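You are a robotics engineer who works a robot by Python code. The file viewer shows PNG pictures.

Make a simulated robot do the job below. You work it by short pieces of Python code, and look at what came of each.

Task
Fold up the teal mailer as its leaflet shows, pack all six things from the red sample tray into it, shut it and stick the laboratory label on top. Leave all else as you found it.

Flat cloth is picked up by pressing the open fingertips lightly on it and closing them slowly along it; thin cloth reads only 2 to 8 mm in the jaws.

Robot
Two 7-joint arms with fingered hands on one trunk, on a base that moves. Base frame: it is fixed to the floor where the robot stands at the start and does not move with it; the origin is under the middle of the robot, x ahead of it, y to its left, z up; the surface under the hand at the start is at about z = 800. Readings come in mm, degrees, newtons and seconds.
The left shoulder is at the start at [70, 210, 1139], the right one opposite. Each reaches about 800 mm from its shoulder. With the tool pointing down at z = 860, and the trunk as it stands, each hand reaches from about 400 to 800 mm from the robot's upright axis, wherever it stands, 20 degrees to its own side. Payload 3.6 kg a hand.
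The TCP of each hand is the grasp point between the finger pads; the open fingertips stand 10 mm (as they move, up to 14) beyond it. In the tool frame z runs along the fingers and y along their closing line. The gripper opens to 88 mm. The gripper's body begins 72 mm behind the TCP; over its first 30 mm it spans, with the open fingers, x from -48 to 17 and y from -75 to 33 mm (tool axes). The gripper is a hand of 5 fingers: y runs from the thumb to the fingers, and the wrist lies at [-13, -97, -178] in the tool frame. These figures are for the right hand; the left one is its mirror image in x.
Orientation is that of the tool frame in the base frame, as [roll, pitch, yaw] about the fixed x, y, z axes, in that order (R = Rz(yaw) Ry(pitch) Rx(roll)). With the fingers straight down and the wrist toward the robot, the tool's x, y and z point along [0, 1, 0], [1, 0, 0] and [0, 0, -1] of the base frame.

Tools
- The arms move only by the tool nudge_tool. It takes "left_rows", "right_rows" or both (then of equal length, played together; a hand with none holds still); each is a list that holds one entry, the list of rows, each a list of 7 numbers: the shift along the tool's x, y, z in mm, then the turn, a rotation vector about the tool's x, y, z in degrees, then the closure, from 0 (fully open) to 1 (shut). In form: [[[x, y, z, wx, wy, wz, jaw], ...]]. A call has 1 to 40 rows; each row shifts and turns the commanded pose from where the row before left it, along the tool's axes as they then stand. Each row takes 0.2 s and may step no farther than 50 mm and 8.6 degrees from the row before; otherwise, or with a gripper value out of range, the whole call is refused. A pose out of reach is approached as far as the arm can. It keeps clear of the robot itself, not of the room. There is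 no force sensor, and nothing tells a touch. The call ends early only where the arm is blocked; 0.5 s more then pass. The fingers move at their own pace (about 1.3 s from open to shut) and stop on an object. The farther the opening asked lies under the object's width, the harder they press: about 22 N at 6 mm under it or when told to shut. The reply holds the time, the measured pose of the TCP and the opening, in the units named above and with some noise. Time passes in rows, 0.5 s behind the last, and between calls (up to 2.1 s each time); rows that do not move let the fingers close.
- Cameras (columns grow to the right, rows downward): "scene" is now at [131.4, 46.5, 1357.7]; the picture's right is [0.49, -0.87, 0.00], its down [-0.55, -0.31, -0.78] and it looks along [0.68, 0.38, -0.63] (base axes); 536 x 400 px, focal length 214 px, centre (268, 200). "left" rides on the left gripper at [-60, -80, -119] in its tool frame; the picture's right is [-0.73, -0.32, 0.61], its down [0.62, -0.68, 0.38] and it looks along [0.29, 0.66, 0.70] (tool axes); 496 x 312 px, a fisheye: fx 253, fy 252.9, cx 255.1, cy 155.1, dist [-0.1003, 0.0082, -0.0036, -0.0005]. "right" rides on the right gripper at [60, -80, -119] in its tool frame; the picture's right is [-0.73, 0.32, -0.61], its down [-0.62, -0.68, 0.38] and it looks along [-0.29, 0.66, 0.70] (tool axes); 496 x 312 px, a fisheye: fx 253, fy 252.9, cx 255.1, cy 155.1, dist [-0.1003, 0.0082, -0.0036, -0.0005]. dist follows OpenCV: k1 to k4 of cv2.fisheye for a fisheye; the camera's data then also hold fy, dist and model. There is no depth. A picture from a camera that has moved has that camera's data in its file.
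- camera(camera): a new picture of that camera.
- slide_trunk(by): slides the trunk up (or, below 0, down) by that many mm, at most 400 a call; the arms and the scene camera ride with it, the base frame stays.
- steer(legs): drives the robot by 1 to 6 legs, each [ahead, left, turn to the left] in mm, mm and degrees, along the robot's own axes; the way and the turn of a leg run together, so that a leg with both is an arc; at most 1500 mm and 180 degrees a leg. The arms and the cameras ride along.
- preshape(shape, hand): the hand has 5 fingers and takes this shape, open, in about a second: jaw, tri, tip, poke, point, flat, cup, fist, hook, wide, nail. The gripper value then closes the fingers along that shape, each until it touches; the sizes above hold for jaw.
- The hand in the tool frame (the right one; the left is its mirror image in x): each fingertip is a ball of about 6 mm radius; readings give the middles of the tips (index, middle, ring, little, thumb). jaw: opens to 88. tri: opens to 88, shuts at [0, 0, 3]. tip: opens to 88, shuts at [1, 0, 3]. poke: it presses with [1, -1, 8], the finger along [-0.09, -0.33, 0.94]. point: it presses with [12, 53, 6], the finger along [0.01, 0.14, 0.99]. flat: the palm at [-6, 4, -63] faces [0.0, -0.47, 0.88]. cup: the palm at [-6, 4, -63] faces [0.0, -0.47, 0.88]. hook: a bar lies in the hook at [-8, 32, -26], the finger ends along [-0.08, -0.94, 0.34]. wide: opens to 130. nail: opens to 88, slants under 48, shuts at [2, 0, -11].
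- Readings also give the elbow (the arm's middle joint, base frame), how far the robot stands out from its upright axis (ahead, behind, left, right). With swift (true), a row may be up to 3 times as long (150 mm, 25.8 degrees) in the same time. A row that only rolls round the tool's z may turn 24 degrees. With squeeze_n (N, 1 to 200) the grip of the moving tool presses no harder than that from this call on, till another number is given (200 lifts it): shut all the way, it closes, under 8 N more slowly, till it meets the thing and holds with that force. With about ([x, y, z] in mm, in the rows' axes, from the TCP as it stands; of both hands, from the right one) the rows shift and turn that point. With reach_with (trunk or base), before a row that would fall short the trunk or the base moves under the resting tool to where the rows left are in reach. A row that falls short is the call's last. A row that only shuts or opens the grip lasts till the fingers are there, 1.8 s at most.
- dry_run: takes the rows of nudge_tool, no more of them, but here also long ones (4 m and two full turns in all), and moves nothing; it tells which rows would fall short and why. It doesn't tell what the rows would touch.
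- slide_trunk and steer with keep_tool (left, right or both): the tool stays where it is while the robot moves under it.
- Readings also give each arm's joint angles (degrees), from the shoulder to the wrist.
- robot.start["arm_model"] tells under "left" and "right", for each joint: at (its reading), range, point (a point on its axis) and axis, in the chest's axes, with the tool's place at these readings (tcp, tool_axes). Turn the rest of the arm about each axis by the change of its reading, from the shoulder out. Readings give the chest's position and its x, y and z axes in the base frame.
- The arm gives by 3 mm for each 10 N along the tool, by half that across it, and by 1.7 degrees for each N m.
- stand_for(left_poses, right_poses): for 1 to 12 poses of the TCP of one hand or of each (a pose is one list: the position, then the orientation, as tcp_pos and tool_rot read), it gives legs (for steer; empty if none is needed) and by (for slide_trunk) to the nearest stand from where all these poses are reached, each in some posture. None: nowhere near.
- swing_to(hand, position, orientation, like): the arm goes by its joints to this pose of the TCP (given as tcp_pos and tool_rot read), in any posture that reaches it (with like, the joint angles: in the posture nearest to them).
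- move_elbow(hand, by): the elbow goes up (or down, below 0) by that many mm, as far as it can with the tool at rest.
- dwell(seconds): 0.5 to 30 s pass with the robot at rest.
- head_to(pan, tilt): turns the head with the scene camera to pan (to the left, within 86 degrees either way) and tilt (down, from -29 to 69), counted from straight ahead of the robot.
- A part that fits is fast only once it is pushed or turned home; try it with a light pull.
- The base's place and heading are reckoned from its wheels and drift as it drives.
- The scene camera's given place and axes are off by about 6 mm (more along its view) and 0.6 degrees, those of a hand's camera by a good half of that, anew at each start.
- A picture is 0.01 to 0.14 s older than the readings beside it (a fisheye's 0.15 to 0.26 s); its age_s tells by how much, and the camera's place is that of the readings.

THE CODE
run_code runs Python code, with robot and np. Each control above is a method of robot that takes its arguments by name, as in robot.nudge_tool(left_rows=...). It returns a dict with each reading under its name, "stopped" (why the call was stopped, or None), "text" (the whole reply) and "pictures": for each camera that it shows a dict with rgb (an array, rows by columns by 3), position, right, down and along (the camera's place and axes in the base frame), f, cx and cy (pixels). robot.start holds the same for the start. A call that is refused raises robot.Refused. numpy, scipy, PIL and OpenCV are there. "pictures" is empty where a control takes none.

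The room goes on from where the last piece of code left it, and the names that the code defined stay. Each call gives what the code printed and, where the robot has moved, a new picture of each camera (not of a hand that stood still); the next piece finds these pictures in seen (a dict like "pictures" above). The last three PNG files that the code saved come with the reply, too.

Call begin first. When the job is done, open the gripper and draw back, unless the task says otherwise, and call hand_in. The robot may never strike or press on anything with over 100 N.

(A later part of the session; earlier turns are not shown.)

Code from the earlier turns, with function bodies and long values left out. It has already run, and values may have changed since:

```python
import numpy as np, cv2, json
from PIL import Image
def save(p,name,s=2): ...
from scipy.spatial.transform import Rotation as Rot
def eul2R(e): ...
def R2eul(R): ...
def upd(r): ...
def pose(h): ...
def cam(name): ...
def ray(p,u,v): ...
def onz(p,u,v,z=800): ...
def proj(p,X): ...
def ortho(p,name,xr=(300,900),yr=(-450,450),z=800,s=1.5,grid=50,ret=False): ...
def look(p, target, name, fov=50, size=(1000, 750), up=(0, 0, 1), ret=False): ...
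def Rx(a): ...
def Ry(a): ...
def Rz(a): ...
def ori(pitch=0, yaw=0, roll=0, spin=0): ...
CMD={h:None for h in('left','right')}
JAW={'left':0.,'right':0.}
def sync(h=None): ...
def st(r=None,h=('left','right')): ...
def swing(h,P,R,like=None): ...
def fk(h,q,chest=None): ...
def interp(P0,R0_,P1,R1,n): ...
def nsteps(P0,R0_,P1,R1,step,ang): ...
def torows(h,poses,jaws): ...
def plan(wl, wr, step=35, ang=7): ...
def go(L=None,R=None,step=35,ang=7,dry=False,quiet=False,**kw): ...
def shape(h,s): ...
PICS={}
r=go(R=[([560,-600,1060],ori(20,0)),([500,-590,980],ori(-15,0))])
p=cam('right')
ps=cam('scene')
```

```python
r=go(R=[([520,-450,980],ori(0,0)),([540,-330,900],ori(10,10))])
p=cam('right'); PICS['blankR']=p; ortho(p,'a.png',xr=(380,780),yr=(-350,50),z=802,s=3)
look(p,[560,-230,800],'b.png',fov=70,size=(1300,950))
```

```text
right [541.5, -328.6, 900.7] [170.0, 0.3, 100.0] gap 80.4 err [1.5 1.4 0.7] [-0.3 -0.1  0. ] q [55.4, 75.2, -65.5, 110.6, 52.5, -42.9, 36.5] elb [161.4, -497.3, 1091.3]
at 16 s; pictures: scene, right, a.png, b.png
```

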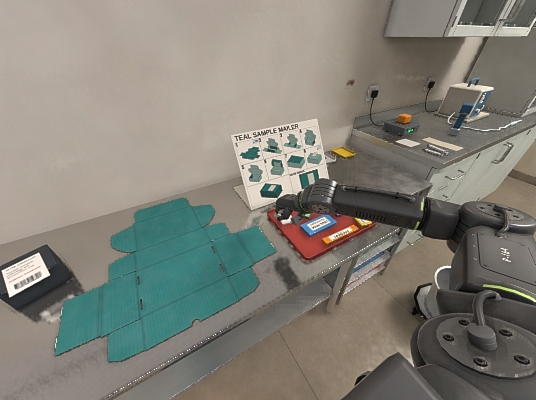

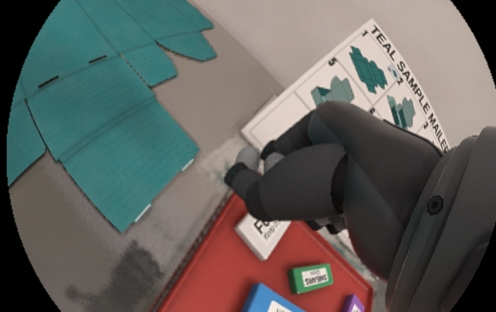

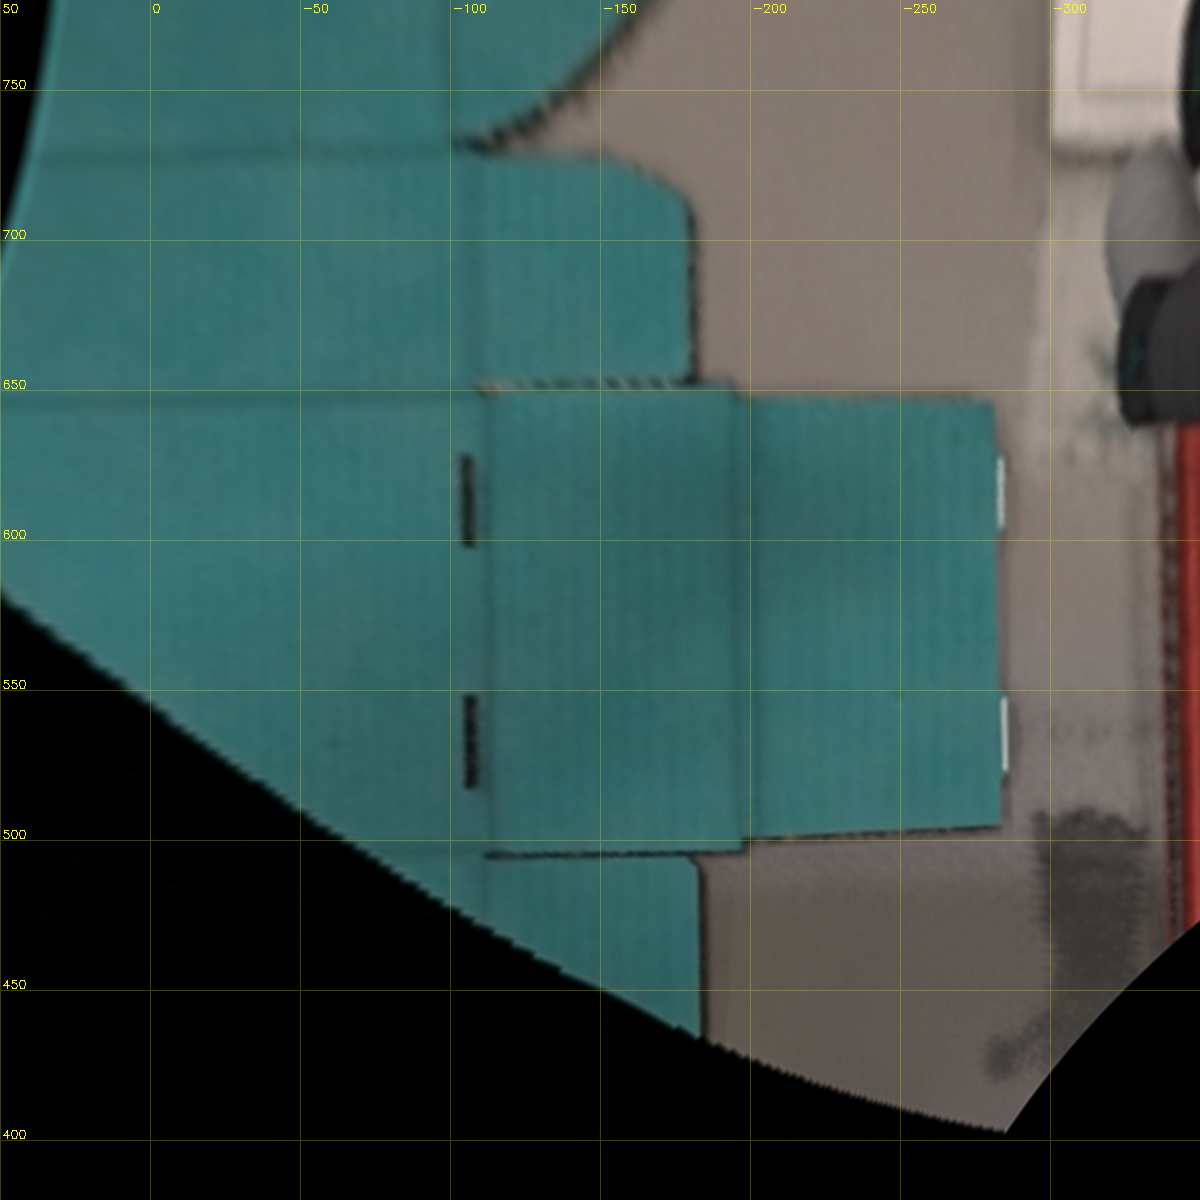

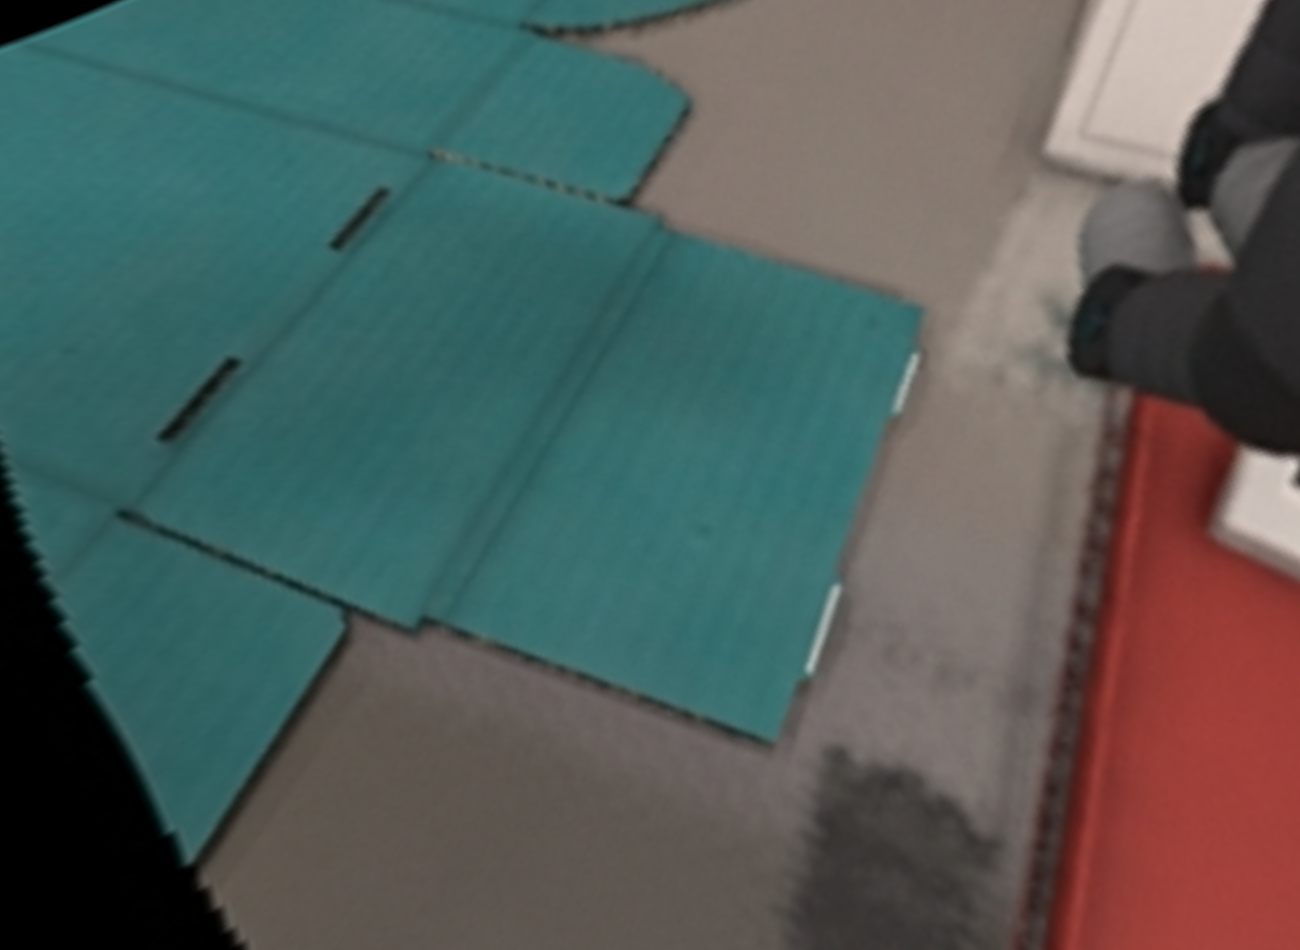

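```python
shape('left','fist')
swing('left',[600,400,980],ori(15,0))
r=upd(robot.head_to(pan=5,tilt=45))
p=cam('left'); PICS['label1']=p
look(p,[700,330,840],'a.png',fov=50,size=(1300,950))
```

```text
left fist [[-5.0, -5.6, -46.2], [8.4, -5.4, -46.3], [19.6, -9.4, -47.9], [31.7, -9.8, -51.2], [-18.2, 18.3, -16.4]] None
left [601.4, 399.9, 980.3] [165.3, 0.1, 90.2] gap 0.0 err [0. 0. 0.] [0. 0. 0.] q [37.2, 59.6, -19.8, 97.3, 51.6, -63.0, 18.6] elb [190.8, 469.6, 1027.4]
at 22 s; pictures: scene, left, a.png
```

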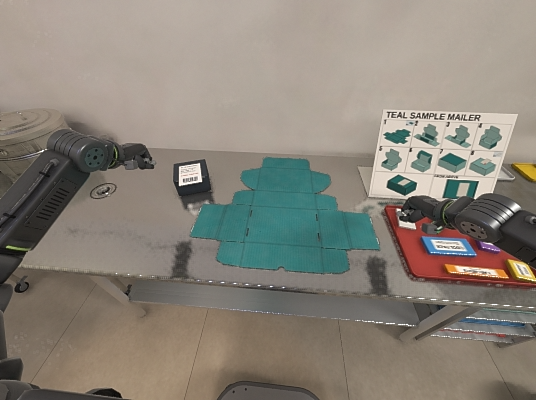

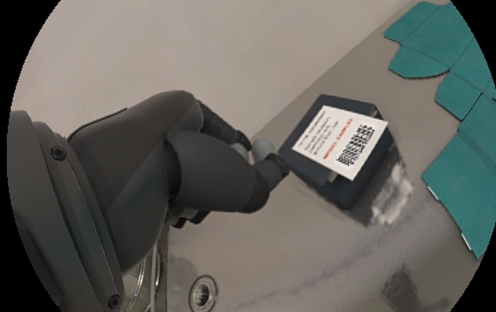

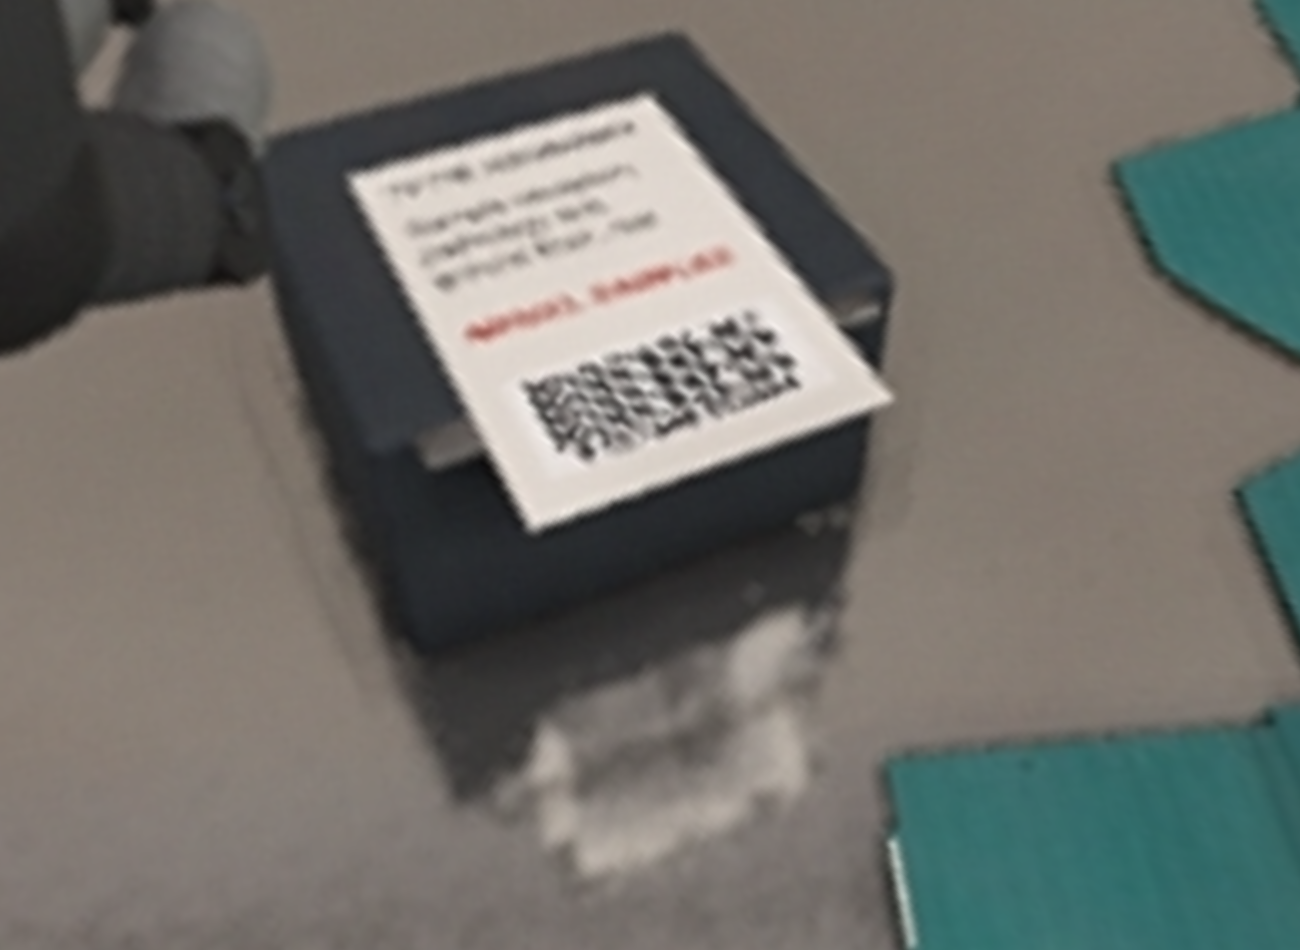

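```python
CAMP={'right':np.array([60,-80,-119.]),'left':np.array([-60,-80,-119.])}
def viewpose(h,target,dist,R):
    d=np.array([0.05 if h=='right' else -0.05,0.47,0.88]); d/=np.linalg.norm(d)
    return np.array(target,float)-R@d*dist-R@CAMP[h]
CAL={'left':[],'right':[],'scene':[]}
def grab(h):
    r=upd(robot.dwell(seconds=0.5)); p=cam(h); p['tcp']=pose(h) if h!='scene' else None; p['head']=r['head pan, tilt']; return p
CAL['scene'].append(grab('scene'))
views=[(ori(0,20),330),(ori(-15,30),300),(ori(20,10),300),(ori(10,60),300),(ori(25,40,0),260),(ori(0,90),300)]
for R,d in views:
    P=viewpose('right',[575,0,800],d,R); print(P.round())
    swing('right',P,R); CAL['right'].append(grab('right'))
def sheet(ps,name,cols=3):
    ims=[q['rgb'] if isinstance(q,dict) else q for q in ps]
    while len(ims)%cols: ims.append(np.zeros_like(ims[0]))
    Image.fromarray(np.vstack([np.hstack(ims[i:i+cols]) for i in range(0,len(ims),cols)])).save(name)
sheet(CAL['right'],'a.png')
```

```text
[530. -98. 972.]
right [530.7, -97.5, 971.9] [-179.9, 0.0, 110.1] gap 80.4 err [0. 0. 0.] [0. 0. 0.] q [98.7, 44.1, -98.8, 113.4, 63.8, -62.2, 57.6] elb [307.1, -402.7, 1172.1]
[594. -76. 956.]
right [593.4, -75.6, 954.9] [-164.8, -0.1, 120.1] gap 80.4 err [0. 0. 0.] [0. 0. 0.] q [99.2, 26.5, -102.2, 79.6, 90.9, -63.3, 24.2] elb [353.8, -323.1, 1181.1]
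[482. -92. 916.]
right [481.5, -92.4, 914.9] [160.2, 0.1, 100.1] gap 80.4 err [0. 0. 0.] [0. 0. 0.] q [96.9, 44.0, -117.3, 134.0, 17.2, -71.9, 101.9] elb [308.2, -404.5, 1153.0]
[ 597. -112.  932.]
right [598.4, -111.3, 932.5] [169.9, -0.1, 149.9] gap 80.4 err [0. 0. 0.] [0. 0. 0.] q [62.4, 39.3, -56.4, 86.8, 85.7, -59.1, -24.4] elb [299.6, -386.9, 1039.4]
[ 557. -110.  882.]
right [558.4, -109.9, 881.4] [154.7, -0.1, 130.0] gap 80.4 err [0. 0. 0.] [0. 0. 0.] q [26.7, 37.8, -31.5, 109.4, 49.4, -46.8, -1.5] elb [205.7, -383.8, 922.7]
[650. -61. 945.]
right [649.0, -61.8, 945.0] [-179.9, 0.1, -180.0] gap 80.4 err [0. 0. 0.] [0. 0. 0.] q [94.7, 9.4, -113.0, 32.0, -32.2, 71.7, 101.6] elb [378.8, -231.2, 1153.4]
at 39 s; pictures: scene, right, a.png
```

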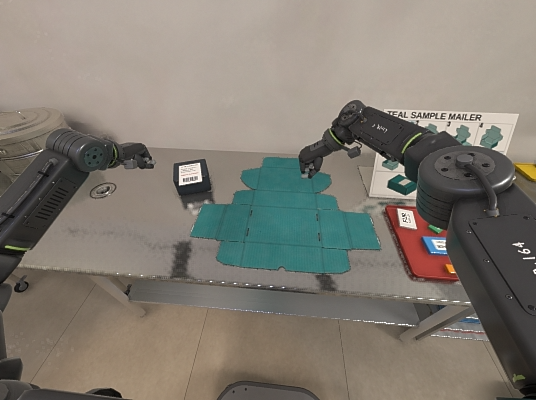

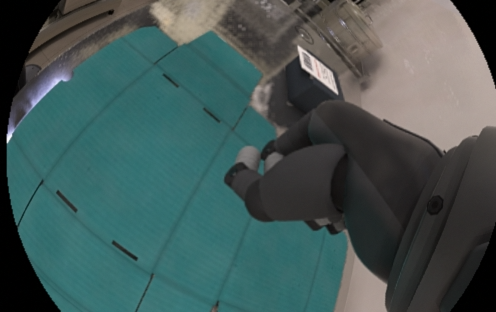

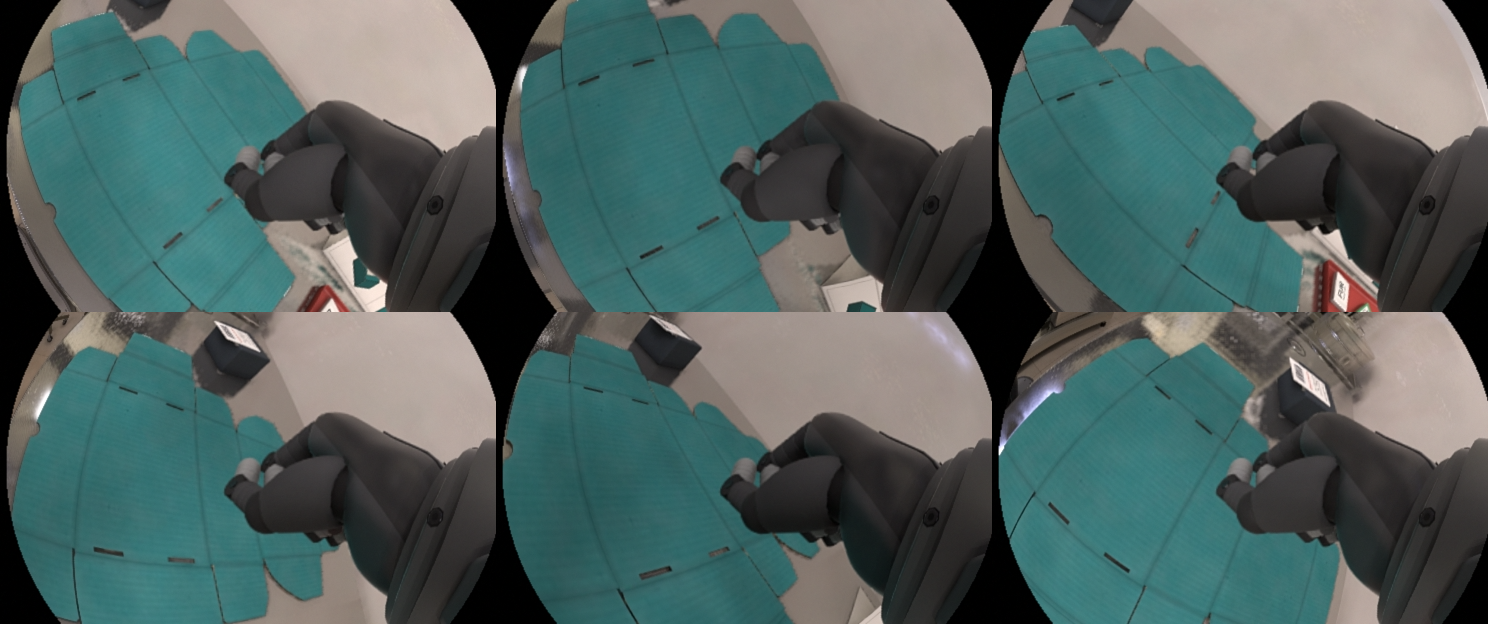

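```python
swing('right',[480,-300,1000],ori(15,20),like=[55,70,-60,110,52,-43,36])
views=[(ori(0,-20),330),(ori(-15,-30),300),(ori(20,-10),300),(ori(10,-60),300),(ori(25,-40,0),260),(ori(5,-80),300)]
for R,d in views:
    P=viewpose('left',[575,0,800],d,R); print(P.round())
    swing('left',P,R); CAL['left'].append(grab('left'))
sheet(CAL['left'],'a.png')
swing('left',[480,300,1000],ori(15,-20),like=[55,70,-60,110,52,-43,36])
for pan,tilt in [(0,55),(-20,50),(20,50),(0,40),(0,65)]:
    upd(robot.head_to(pan=pan,tilt=tilt)); CAL['scene'].append(grab('scene'))
upd(robot.head_to(pan=0,tilt=50))
sheet(CAL['scene'],'b.png')
```

```text
right [481.2, -300.0, 1000.8] [165.2, -0.1, 110.0] gap 80.4 err [0. 0. 0.] [0. 0. 0.] q [56.6, 88.7, -54.3, 127.1, 70.1, -43.7, 26.7] elb [108.7, -514.4, 1134.7]
[530.  98. 972.]
left [530.7, 96.7, 972.4] [179.9, 0.1, 70.0] gap 0.0 err [0. 0. 0.] [0. 0. 0.] q [102.1, 43.5, -102.6, 113.3, 65.0, -60.0, 58.8] elb [308.9, 399.9, 1184.1]
[594.  76. 956.]
left [594.6, 75.8, 956.3] [-165.1, 0.0, 60.0] gap 0.0 err [0. 0. 0.] [0. 0. 0.] q [98.4, 26.8, -100.8, 80.1, 89.4, -64.0, 24.6] elb [352.0, 326.3, 1176.8]
[482.  92. 916.]
left [482.2, 92.1, 916.4] [159.9, -0.2, 80.0] gap 0.0 err [0. 0. 0.] [0. 0. 0.] q [96.3, 44.2, -116.6, 134.0, 17.0, -72.4, 101.4] elb [308.7, 405.5, 1154.8]
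[597. 112. 932.]
left [596.9, 111.8, 931.6] [169.8, 0.1, 29.9] gap 0.0 err [0. 0. 0.] [0. 0. 0.] q [62.5, 39.3, -56.4, 86.7, 85.9, -59.1, -24.6] elb [302.4, 385.9, 1035.6]
[557. 110. 882.]
left [557.4, 111.2, 881.5] [155.2, 0.1, 50.1] gap 0.0 err [0. 0. 0.] [0. 0. 0.] q [26.9, 37.7, -31.4, 109.6, 49.0, -47.5, -1.0] elb [206.3, 385.5, 925.9]
[636.  85. 939.]
left [636.5, 86.2, 939.5] [175.0, 0.2, 9.9] gap 0.0 err [0. 0. 0.] [0. 0. 0.] q [81.6, 25.0, -78.3, 54.6, 113.8, -67.1, -58.1] elb [357.6, 312.1, 1106.9]
left [480.2, 299.7, 1000.6] [165.1, 0.1, 70.1] gap 0.0 err [0. 0. 0.] [0. 0. 0.] q [51.0, 88.5, -49.1, 127.1, 69.4, -43.6, 27.2] elb [105.2, 516.6, 1140.3]
at 71 s; pictures: scene, right, left, a.png, b.png
```

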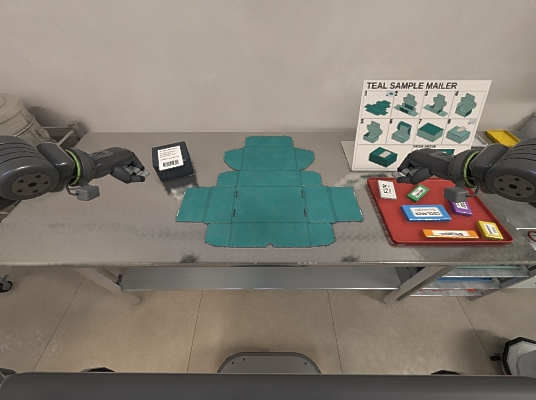

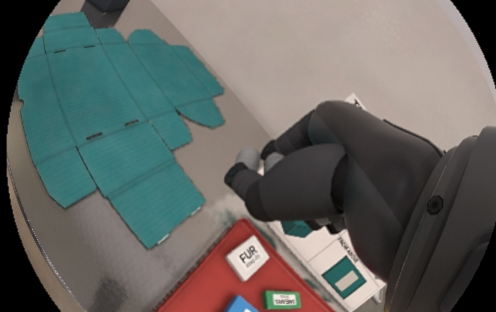

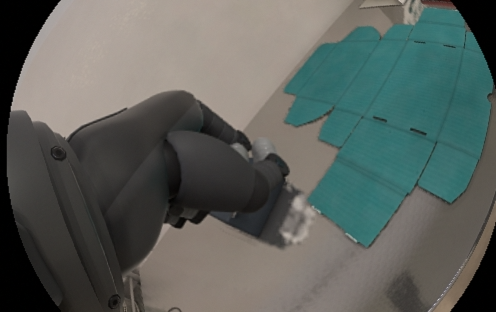

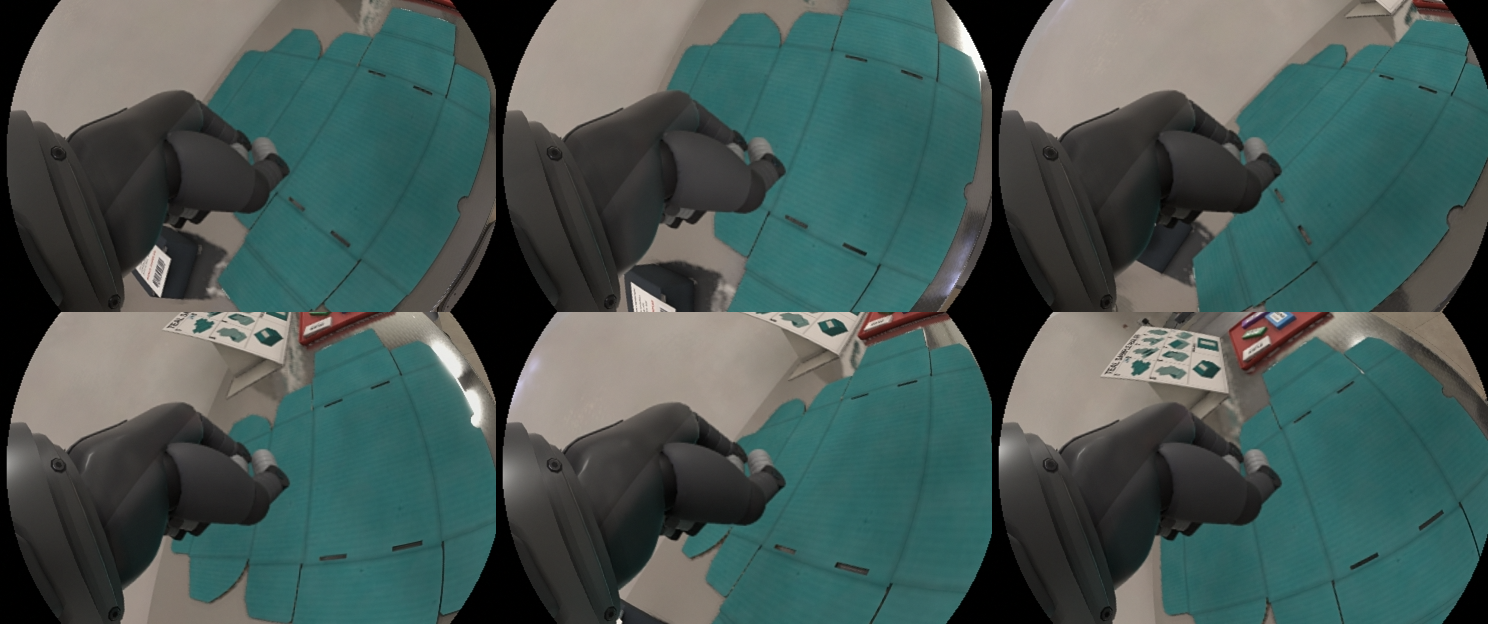

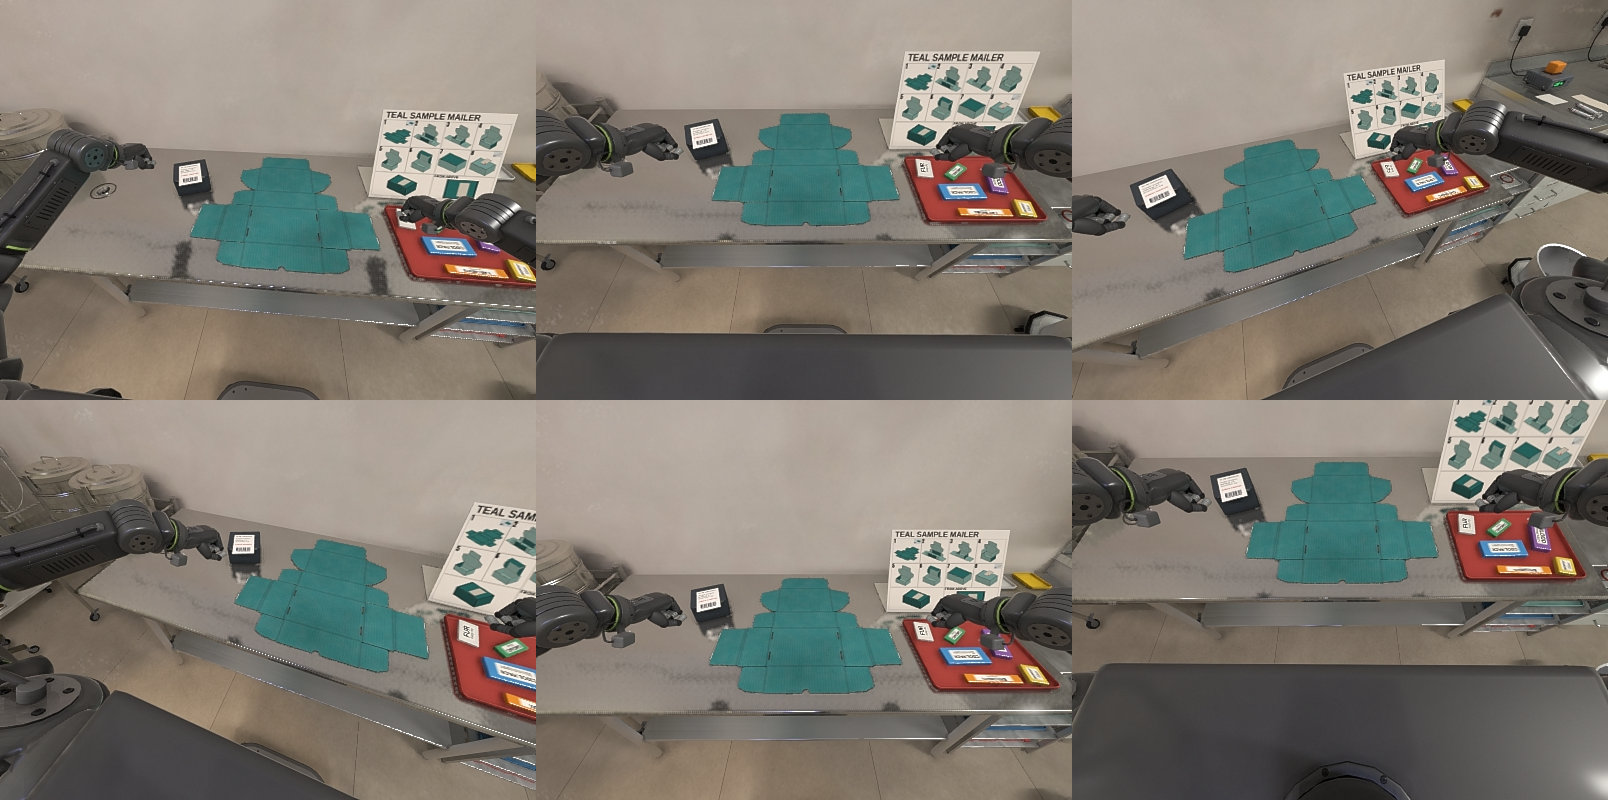

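```python
from scipy.optimize import least_squares
from scipy import ndimage as ndi
SL0=np.array([[533,112,802],[614,112,802],[533,-108,802],[614,-108,802.]])
def findslot(p,X):
    s=3; im=ortho(p,None,xr=(X[0]-30,X[0]+30),yr=(X[1]-20,X[1]+20),z=X[2],s=s,grid=0,ret=True).astype(float)
    t=im[...,1]-im[...,0]; m=np.median(t); d=ndi.gaussian_filter(np.clip(m-t,0,None),1)
    g=im[...,1]; d=d+ndi.gaussian_filter(np.clip(np.median(g)-g,0,None),1)*0.3
    lab,n=ndi.label(d>0.5*d.max())
    k=np.argmax(ndi.sum(d,lab,range(1,n+1)))+1; mk=lab==k
    v,u=ndi.center_of_mass(mk)
    vv,uu=np.nonzero(mk)
    Y=np.array([X[0]+30-v/s,X[1]+20-u/s,X[2]])
    return proj(p,Y),Y,(np.ptp(vv)/s,np.ptp(uu)/s)
OBS=[]
for h in CAL:
    for i,p in enumerate(CAL[h]):
        row=[]
        for k,X in enumerate(SL0):
            uv,Y,sz=findslot(p,X); row.append((Y[:2].round(1).tolist(),np.round(sz).tolist()))
            if 24<sz[0]<38 and sz[1]<12: OBS.append((h,i,k,uv))
        print(h,i,row)
def corr(p,c):
    A=np.stack([p['right'],p['down'],p['along']],1); U,_,Vt=np.linalg.svd(A); A=U@Vt
    q=dict(p); q['position']=np.array(p['position'])+A@c[:3]; B=A@Rot.from_rotvec(np.radians(c[3:])).as_matrix()
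    q['right'],q['down'],q['along']=B[:,0],B[:,1],B[:,2]; return q
hs=['left','right','scene']
def res(x):
    C={h:x[6*i:6*i+6] for i,h in enumerate(hs)}; Xs=np.c_[x[18:26].reshape(4,2),np.full(4,x[26])]
    e=[(proj(corr(CAL[h][i],C[h]),Xs[k])-uv)/0.6 for h,i,k,uv in OBS]
    pri=np.r_[x[0:3]/3.5,x[3:6]/0.35,x[6:9]/3.5,x[9:12]/0.35,x[12:15]/6,x[15:18]/0.6]
    return np.r_[np.concatenate(e),pri]
sol=least_squares(res,np.r_[np.zeros(18),SL0[:,:2].ravel(),802],loss='soft_l1')
x=sol.x; print(len(OBS),x.round(2)); print('rms px',np.sqrt(np.mean((res(x)[:2*len(OBS)]*.6)**2)))
CC={h:x[6*i:6*i+6] for i,h in enumerate(hs)}
print(np.sqrt(np.diag(np.linalg.inv(sol.jac.T@sol.jac))).round(2))
```

```text
left 0 [([532.5, 105.7], [32.0, 5.0]), ([615.2, 106.8], [32.0, 6.0]), ([536.7, -123.2], [32.0, 6.0]), ([619.8, -122.1], [32.0, 6.0])]
left 1 [([531.5, 106.0], [32.0, 5.0]), ([613.3, 107.4], [32.0, 6.0]), ([535.1, -122.1], [32.0, 6.0]), ([618.2, -120.7], [32.0, 6.0])]
left 2 [([534.9, 106.0], [32.0, 5.0]), ([617.5, 107.0], [32.0, 6.0]), ([539.2, -124.8], [32.0, 6.0]), ([623.5, -124.1], [33.0, 6.0])]
left 3 [([528.0, 109.6], [32.0, 5.0]), ([610.5, 110.7], [32.0, 5.0]), ([530.4, -122.3], [32.0, 7.0]), ([614.7, -121.0], [33.0, 7.0])]
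left 4 [([530.5, 108.5], [32.0, 5.0]), ([613.3, 109.4], [32.0, 5.0]), ([534.2, -123.9], [33.0, 7.0]), ([617.9, -123.1], [33.0, 7.0])]
left 5 [([525.8, 111.1], [32.0, 5.0]), ([608.3, 112.4], [32.0, 5.0]), ([529.2, -119.4], [32.0, 7.0]), ([612.1, -117.7], [31.0, 7.0])]
right 0 [([530.6, 115.1], [31.0, 6.0]), ([611.3, 115.9], [31.0, 7.0]), ([532.9, -109.2], [31.0, 6.0]), ([613.9, -108.0], [31.0, 5.0])]
right 1 [([530.6, 114.8], [31.0, 6.0]), ([610.9, 115.7], [31.0, 6.0]), ([532.7, -109.2], [32.0, 5.0]), ([614.1, -108.0], [31.0, 5.0])]
right 2 [([529.5, 113.8], [31.0, 6.0]), ([608.5, 114.4], [30.0, 6.0]), ([531.7, -108.0], [31.0, 6.0]), ([640.9, -111.2], [7.0, 35.0])]
right 3 [([529.4, 112.7], [31.0, 7.0]), ([609.9, 113.4], [31.0, 7.0]), ([532.4, -110.5], [31.0, 5.0]), ([613.8, -109.5], [32.0, 5.0])]
right 4 [([528.5, 112.4], [31.0, 7.0]), ([608.2, 112.9], [31.0, 7.0]), ([531.2, -109.1], [31.0, 5.0]), ([611.9, -108.3], [31.0, 5.0])]
right 5 [([532.9, 108.5], [30.0, 7.0]), ([612.0, 109.5], [31.0, 6.0]), ([534.4, -113.7], [31.0, 5.0]), ([615.4, -112.8], [31.0, 4.0])]
scene 0 [([535.2, 108.3], [31.0, 7.0]), ([614.0, 108.6], [29.0, 8.0]), ([534.1, -113.8], [31.0, 9.0]), ([614.1, -113.4], [30.0, 8.0])]
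scene 1 [([531.5, 107.0], [31.0, 8.0]), ([609.7, 107.4], [29.0, 8.0]), ([531.4, -114.1], [30.0, 8.0]), ([613.8, -113.9], [30.0, 9.0])]
scene 2 [([531.3, 105.8], [31.0, 7.0]), ([612.6, 106.2], [30.0, 7.0]), ([533.1, -115.5], [31.0, 8.0]), ([612.7, -115.2], [31.0, 8.0])]
scene 3 [([533.0, 109.1], [30.0, 8.0]), ([612.7, 109.7], [30.0, 9.0]), ([534.6, -112.6], [31.0, 7.0]), ([615.5, -112.2], [31.0, 8.0])]
scene 4 [([534.8, 108.3], [30.0, 7.0]), ([613.8, 108.6], [30.0, 8.0]), ([535.8, -113.9], [31.0, 8.0]), ([616.1, -113.6], [30.0, 10.0])]
scene 5 [([530.4, 106.1], [31.0, 7.0]), ([606.9, 106.6], [29.0, 8.0]), ([532.0, -114.2], [31.0, 8.0]), ([611.7, -113.9], [30.0, 8.0])]
71 [-1.9300e+00  3.6600e+00  4.3700e+00 -5.1000e-01 -2.7000e-01  5.0000e-01
  4.9400e+00  8.2000e-01  1.3900e+00  1.5000e-01 -7.0000e-02  4.0000e-02
 -6.8000e-01  2.3000e-01 -8.1700e+00  2.2000e-01 -3.6000e-01 -2.4000e-01
  5.3437e+02  1.1371e+02  6.1557e+02  1.1489e+02  5.3719e+02 -1.1124e+02
  6.1904e+02 -1.1007e+02  8.0174e+02]
rms px 0.33888478130960364
[1.22 1.38 1.37 0.25 0.2  0.2  1.35 1.3  1.34 0.24 0.22 0.19 4.09 4.08
 1.82 0.33 0.32 0.13 0.62 0.62 0.62 0.65 0.6  0.61 0.62 0.65 0.66]
at 71 s; pictures: none, as the robot has not moved
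```

```python
def cam(name):
    r=robot.camera(camera=name); return corr(r['pictures'][name],CC[name])
for h in CAL: CAL[h]=[corr(p,CC[h]) for p in CAL[h]]
for k,h in [('blankR','right'),('tray1','right'),('leaf2','right'),('label1','left')]: PICS[k]=corr(PICS[k],CC[h])
pr=cam('right'); pl=cam('left'); PICS['r0']=pr; PICS['l0']=pl
ortho(pr,'a.png',xr=(350,1050),yr=(-320,320),z=802,s=1.8)
ortho(pl,'b.png',xr=(350,1050),yr=(-320,320),z=802,s=1.8)
ims=[ortho(p,None,xr=(340,1100),yr=(-400,450),z=802,s=1.6,ret=True).astype(float) for p in CAL['scene'][1:]]
Image.fromarray(np.mean(ims,0).astype(np.uint8)).save('c.png')
```

```text
at 71 s; pictures: a.png, b.png, c.png
```

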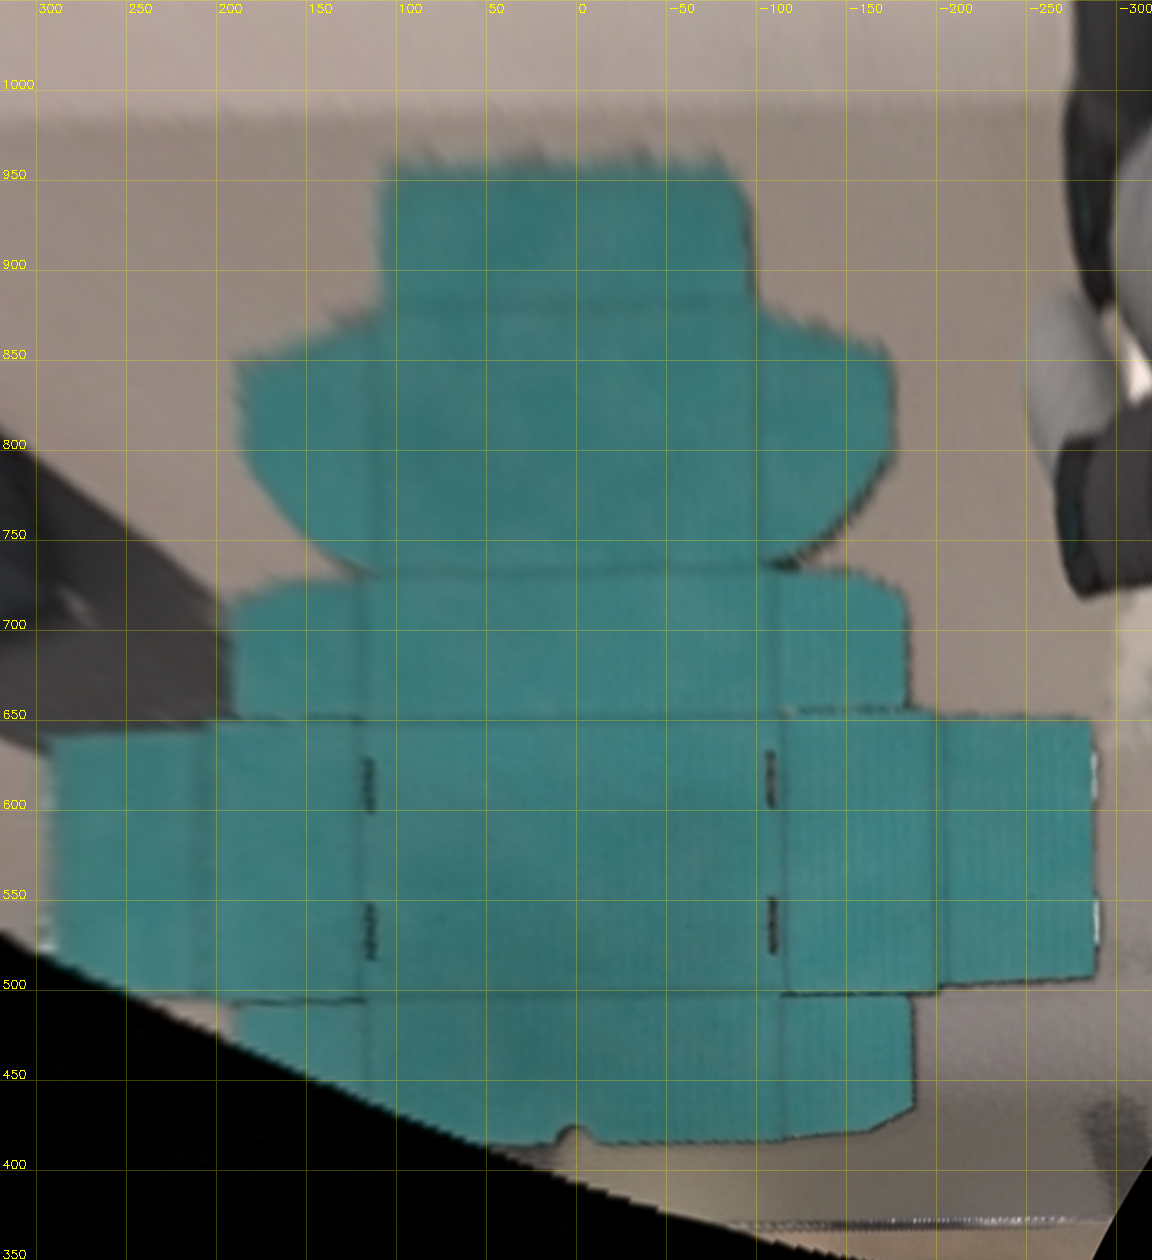

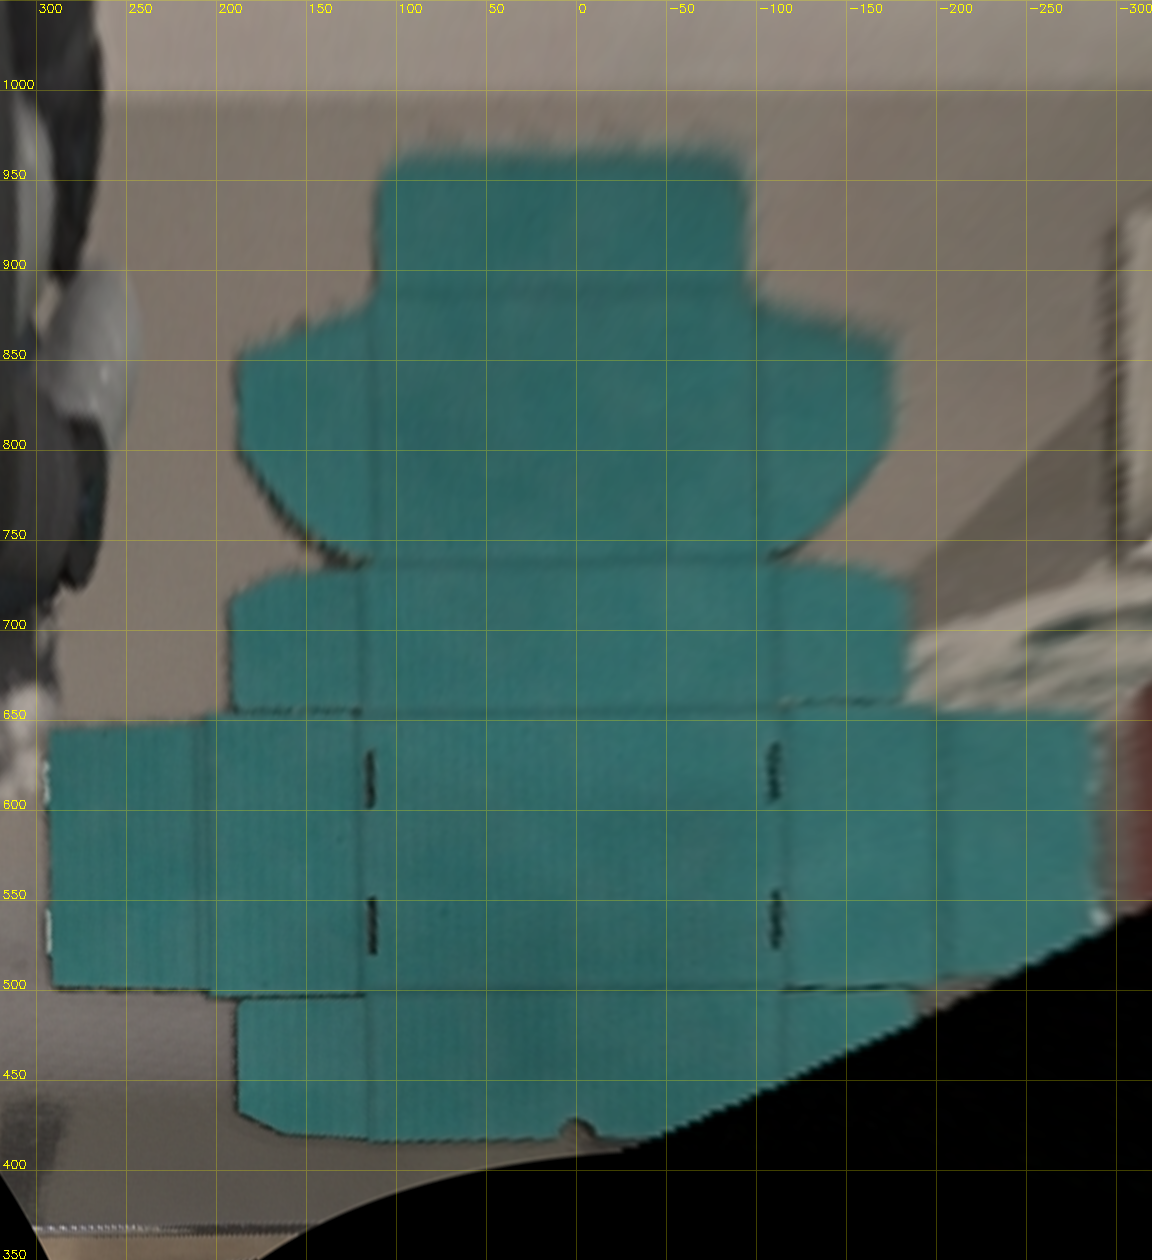

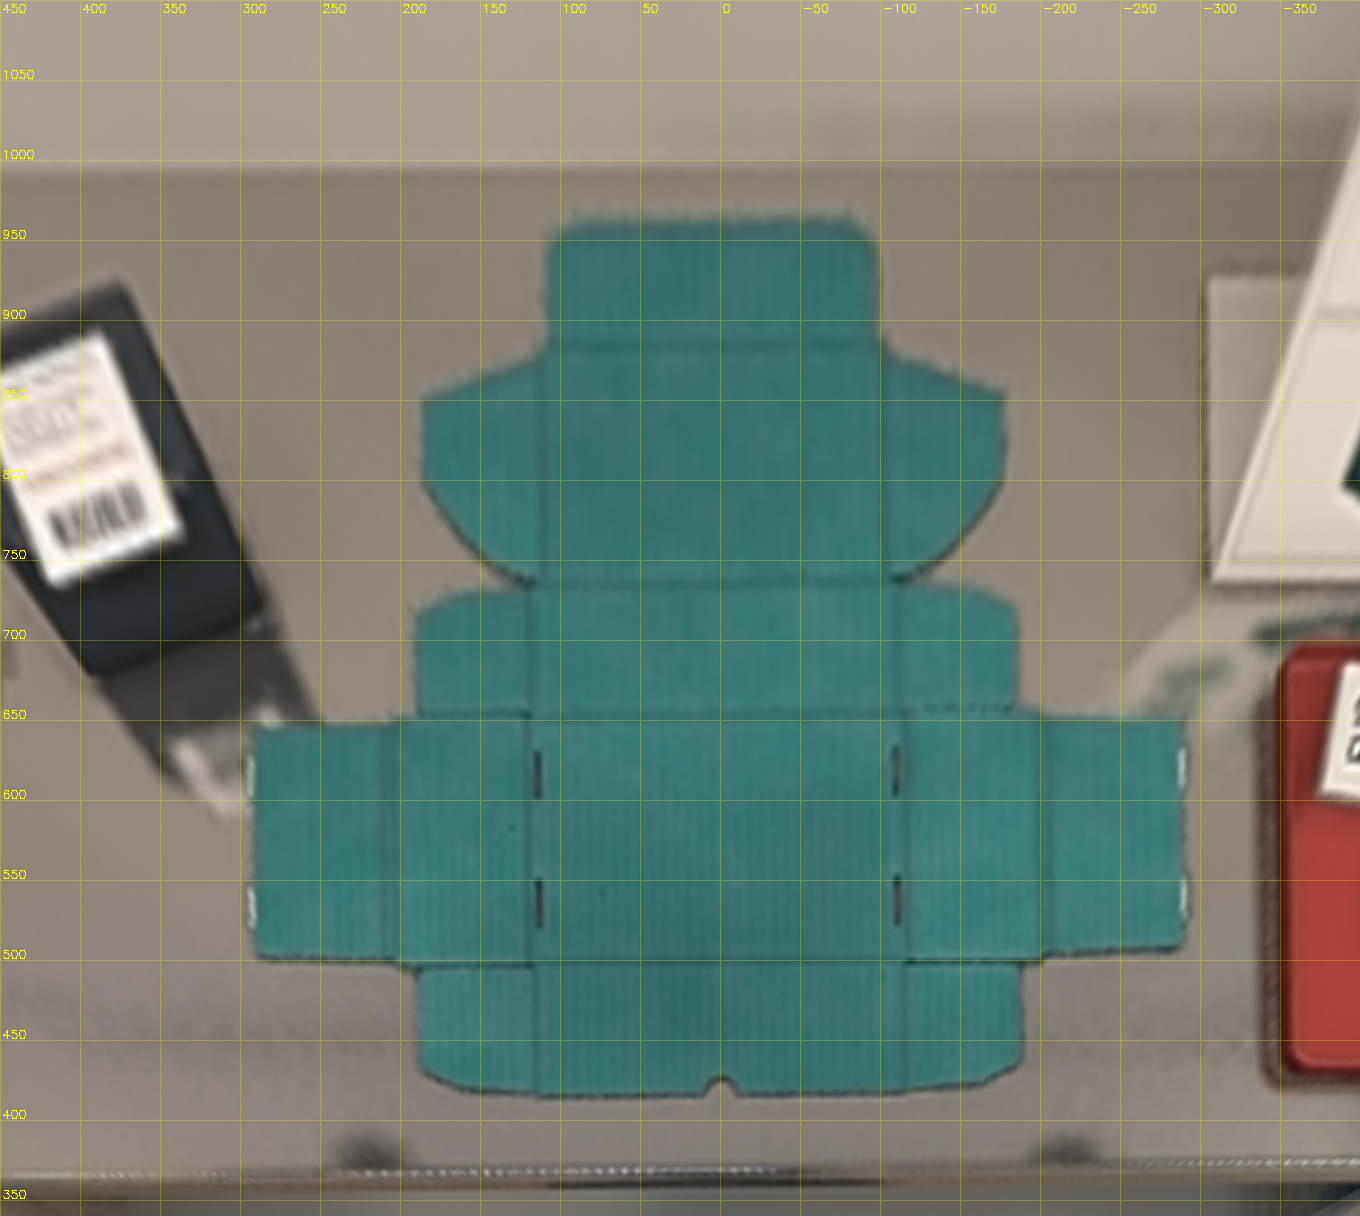

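```python
def plane(p,O,ex,ey,ur,vr,s=3,grid=10,lab=20):
    us=np.arange(ur[0],ur[1],1/s); vs=np.arange(vr[0],vr[1],1/s)
    U,V=np.meshgrid(us,vs); P=np.array(O,float)+U[...,None]*np.array(ex)+V[...,None]*np.array(ey)
    uv=proj(p,P).astype(np.float32)
    im=cv2.remap(np.ascontiguousarray(p['rgb']),uv[...,0],uv[...,1],cv2.INTER_CUBIC)
    if grid:
        ov=im.copy()
        for u in range(int(np.ceil(ur[0]/grid)*grid),int(ur[1])+1,grid):
            a=int(round((u-ur[0])*s)); cv2.line(ov,(a,0),(a,im.shape[0]),(255,255,0) if u else (255,0,0),1)
        for v in range(int(np.ceil(vr[0]/grid)*grid),int(vr[1])+1,grid):
            a=int(round((v-vr[0])*s)); cv2.line(ov,(0,a),(im.shape[1],a),(255,255,0) if v else (255,0,0),1)
        im=cv2.addWeighted(im,0.8,ov,0.2,0)
        for u in range(int(np.ceil(ur[0]/lab)*lab),int(ur[1])+1,lab):
            cv2.putText(im,str(u),(int((u-ur[0])*s)+1,10),0,0.35,(255,255,0),1)
        for v in range(int(np.ceil(vr[0]/lab)*lab),int(vr[1])+1,lab):
            cv2.putText(im,str(v),(1,int((v-vr[0])*s)-1),0,0.35,(255,255,0),1)
    return im
def gam(im,g=0.6): return (255*(im/255.)**g).astype(np.uint8)
def grip(h,j,**kw):
    r=upd(robot.nudge_tool(**{h+'_rows':[[[0,0,0,0,0,0,float(j)]]]},**kw)); JAW[h]=j; return r
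swing('right',[560,-90,930],ori(0,0))
Rl=ori(55,-80); P=viewpose('left',[545,-90,975],260,Rl); print(P)
swing('left',P,Rl)
shape('right','nail')
p=cam('left'); P,R=pose('right')
Image.fromarray(gam(plane(p,P,R[:,1],R[:,2],(-130,90),(-170,40),s=4))).save('a.png')
```

```text
right [561.1, -90.2, 930.1] [-179.9, 0.1, 90.0] gap 80.4 err [0. 0. 0.] [0. 0. 0.] q [96.8, 34.9, -103.3, 106.0, 55.6, -69.7, 80.4] elb [336.3, -363.8, 1162.2]
[ 597.03424141   35.37188448 1003.44478035]
left [598.1, 35.9, 1003.3] [124.8, 0.0, 9.9] gap 0.0 err [0. 0. 0.] [0. 0. 0.] q [68.2, 37.5, -73.4, 73.6, -12.3, 46.3, 84.9] elb [314.8, 374.7, 1047.8]
right nail [[0.8, 46.0, 3.2], [-7.6, -4.4, -41.1], [-21.6, -6.4, -47.4], [-30.2, -6.9, -52.6], [1.4, -47.0, 2.3]] None
at 76 s; pictures: scene, right, left, a.png
```

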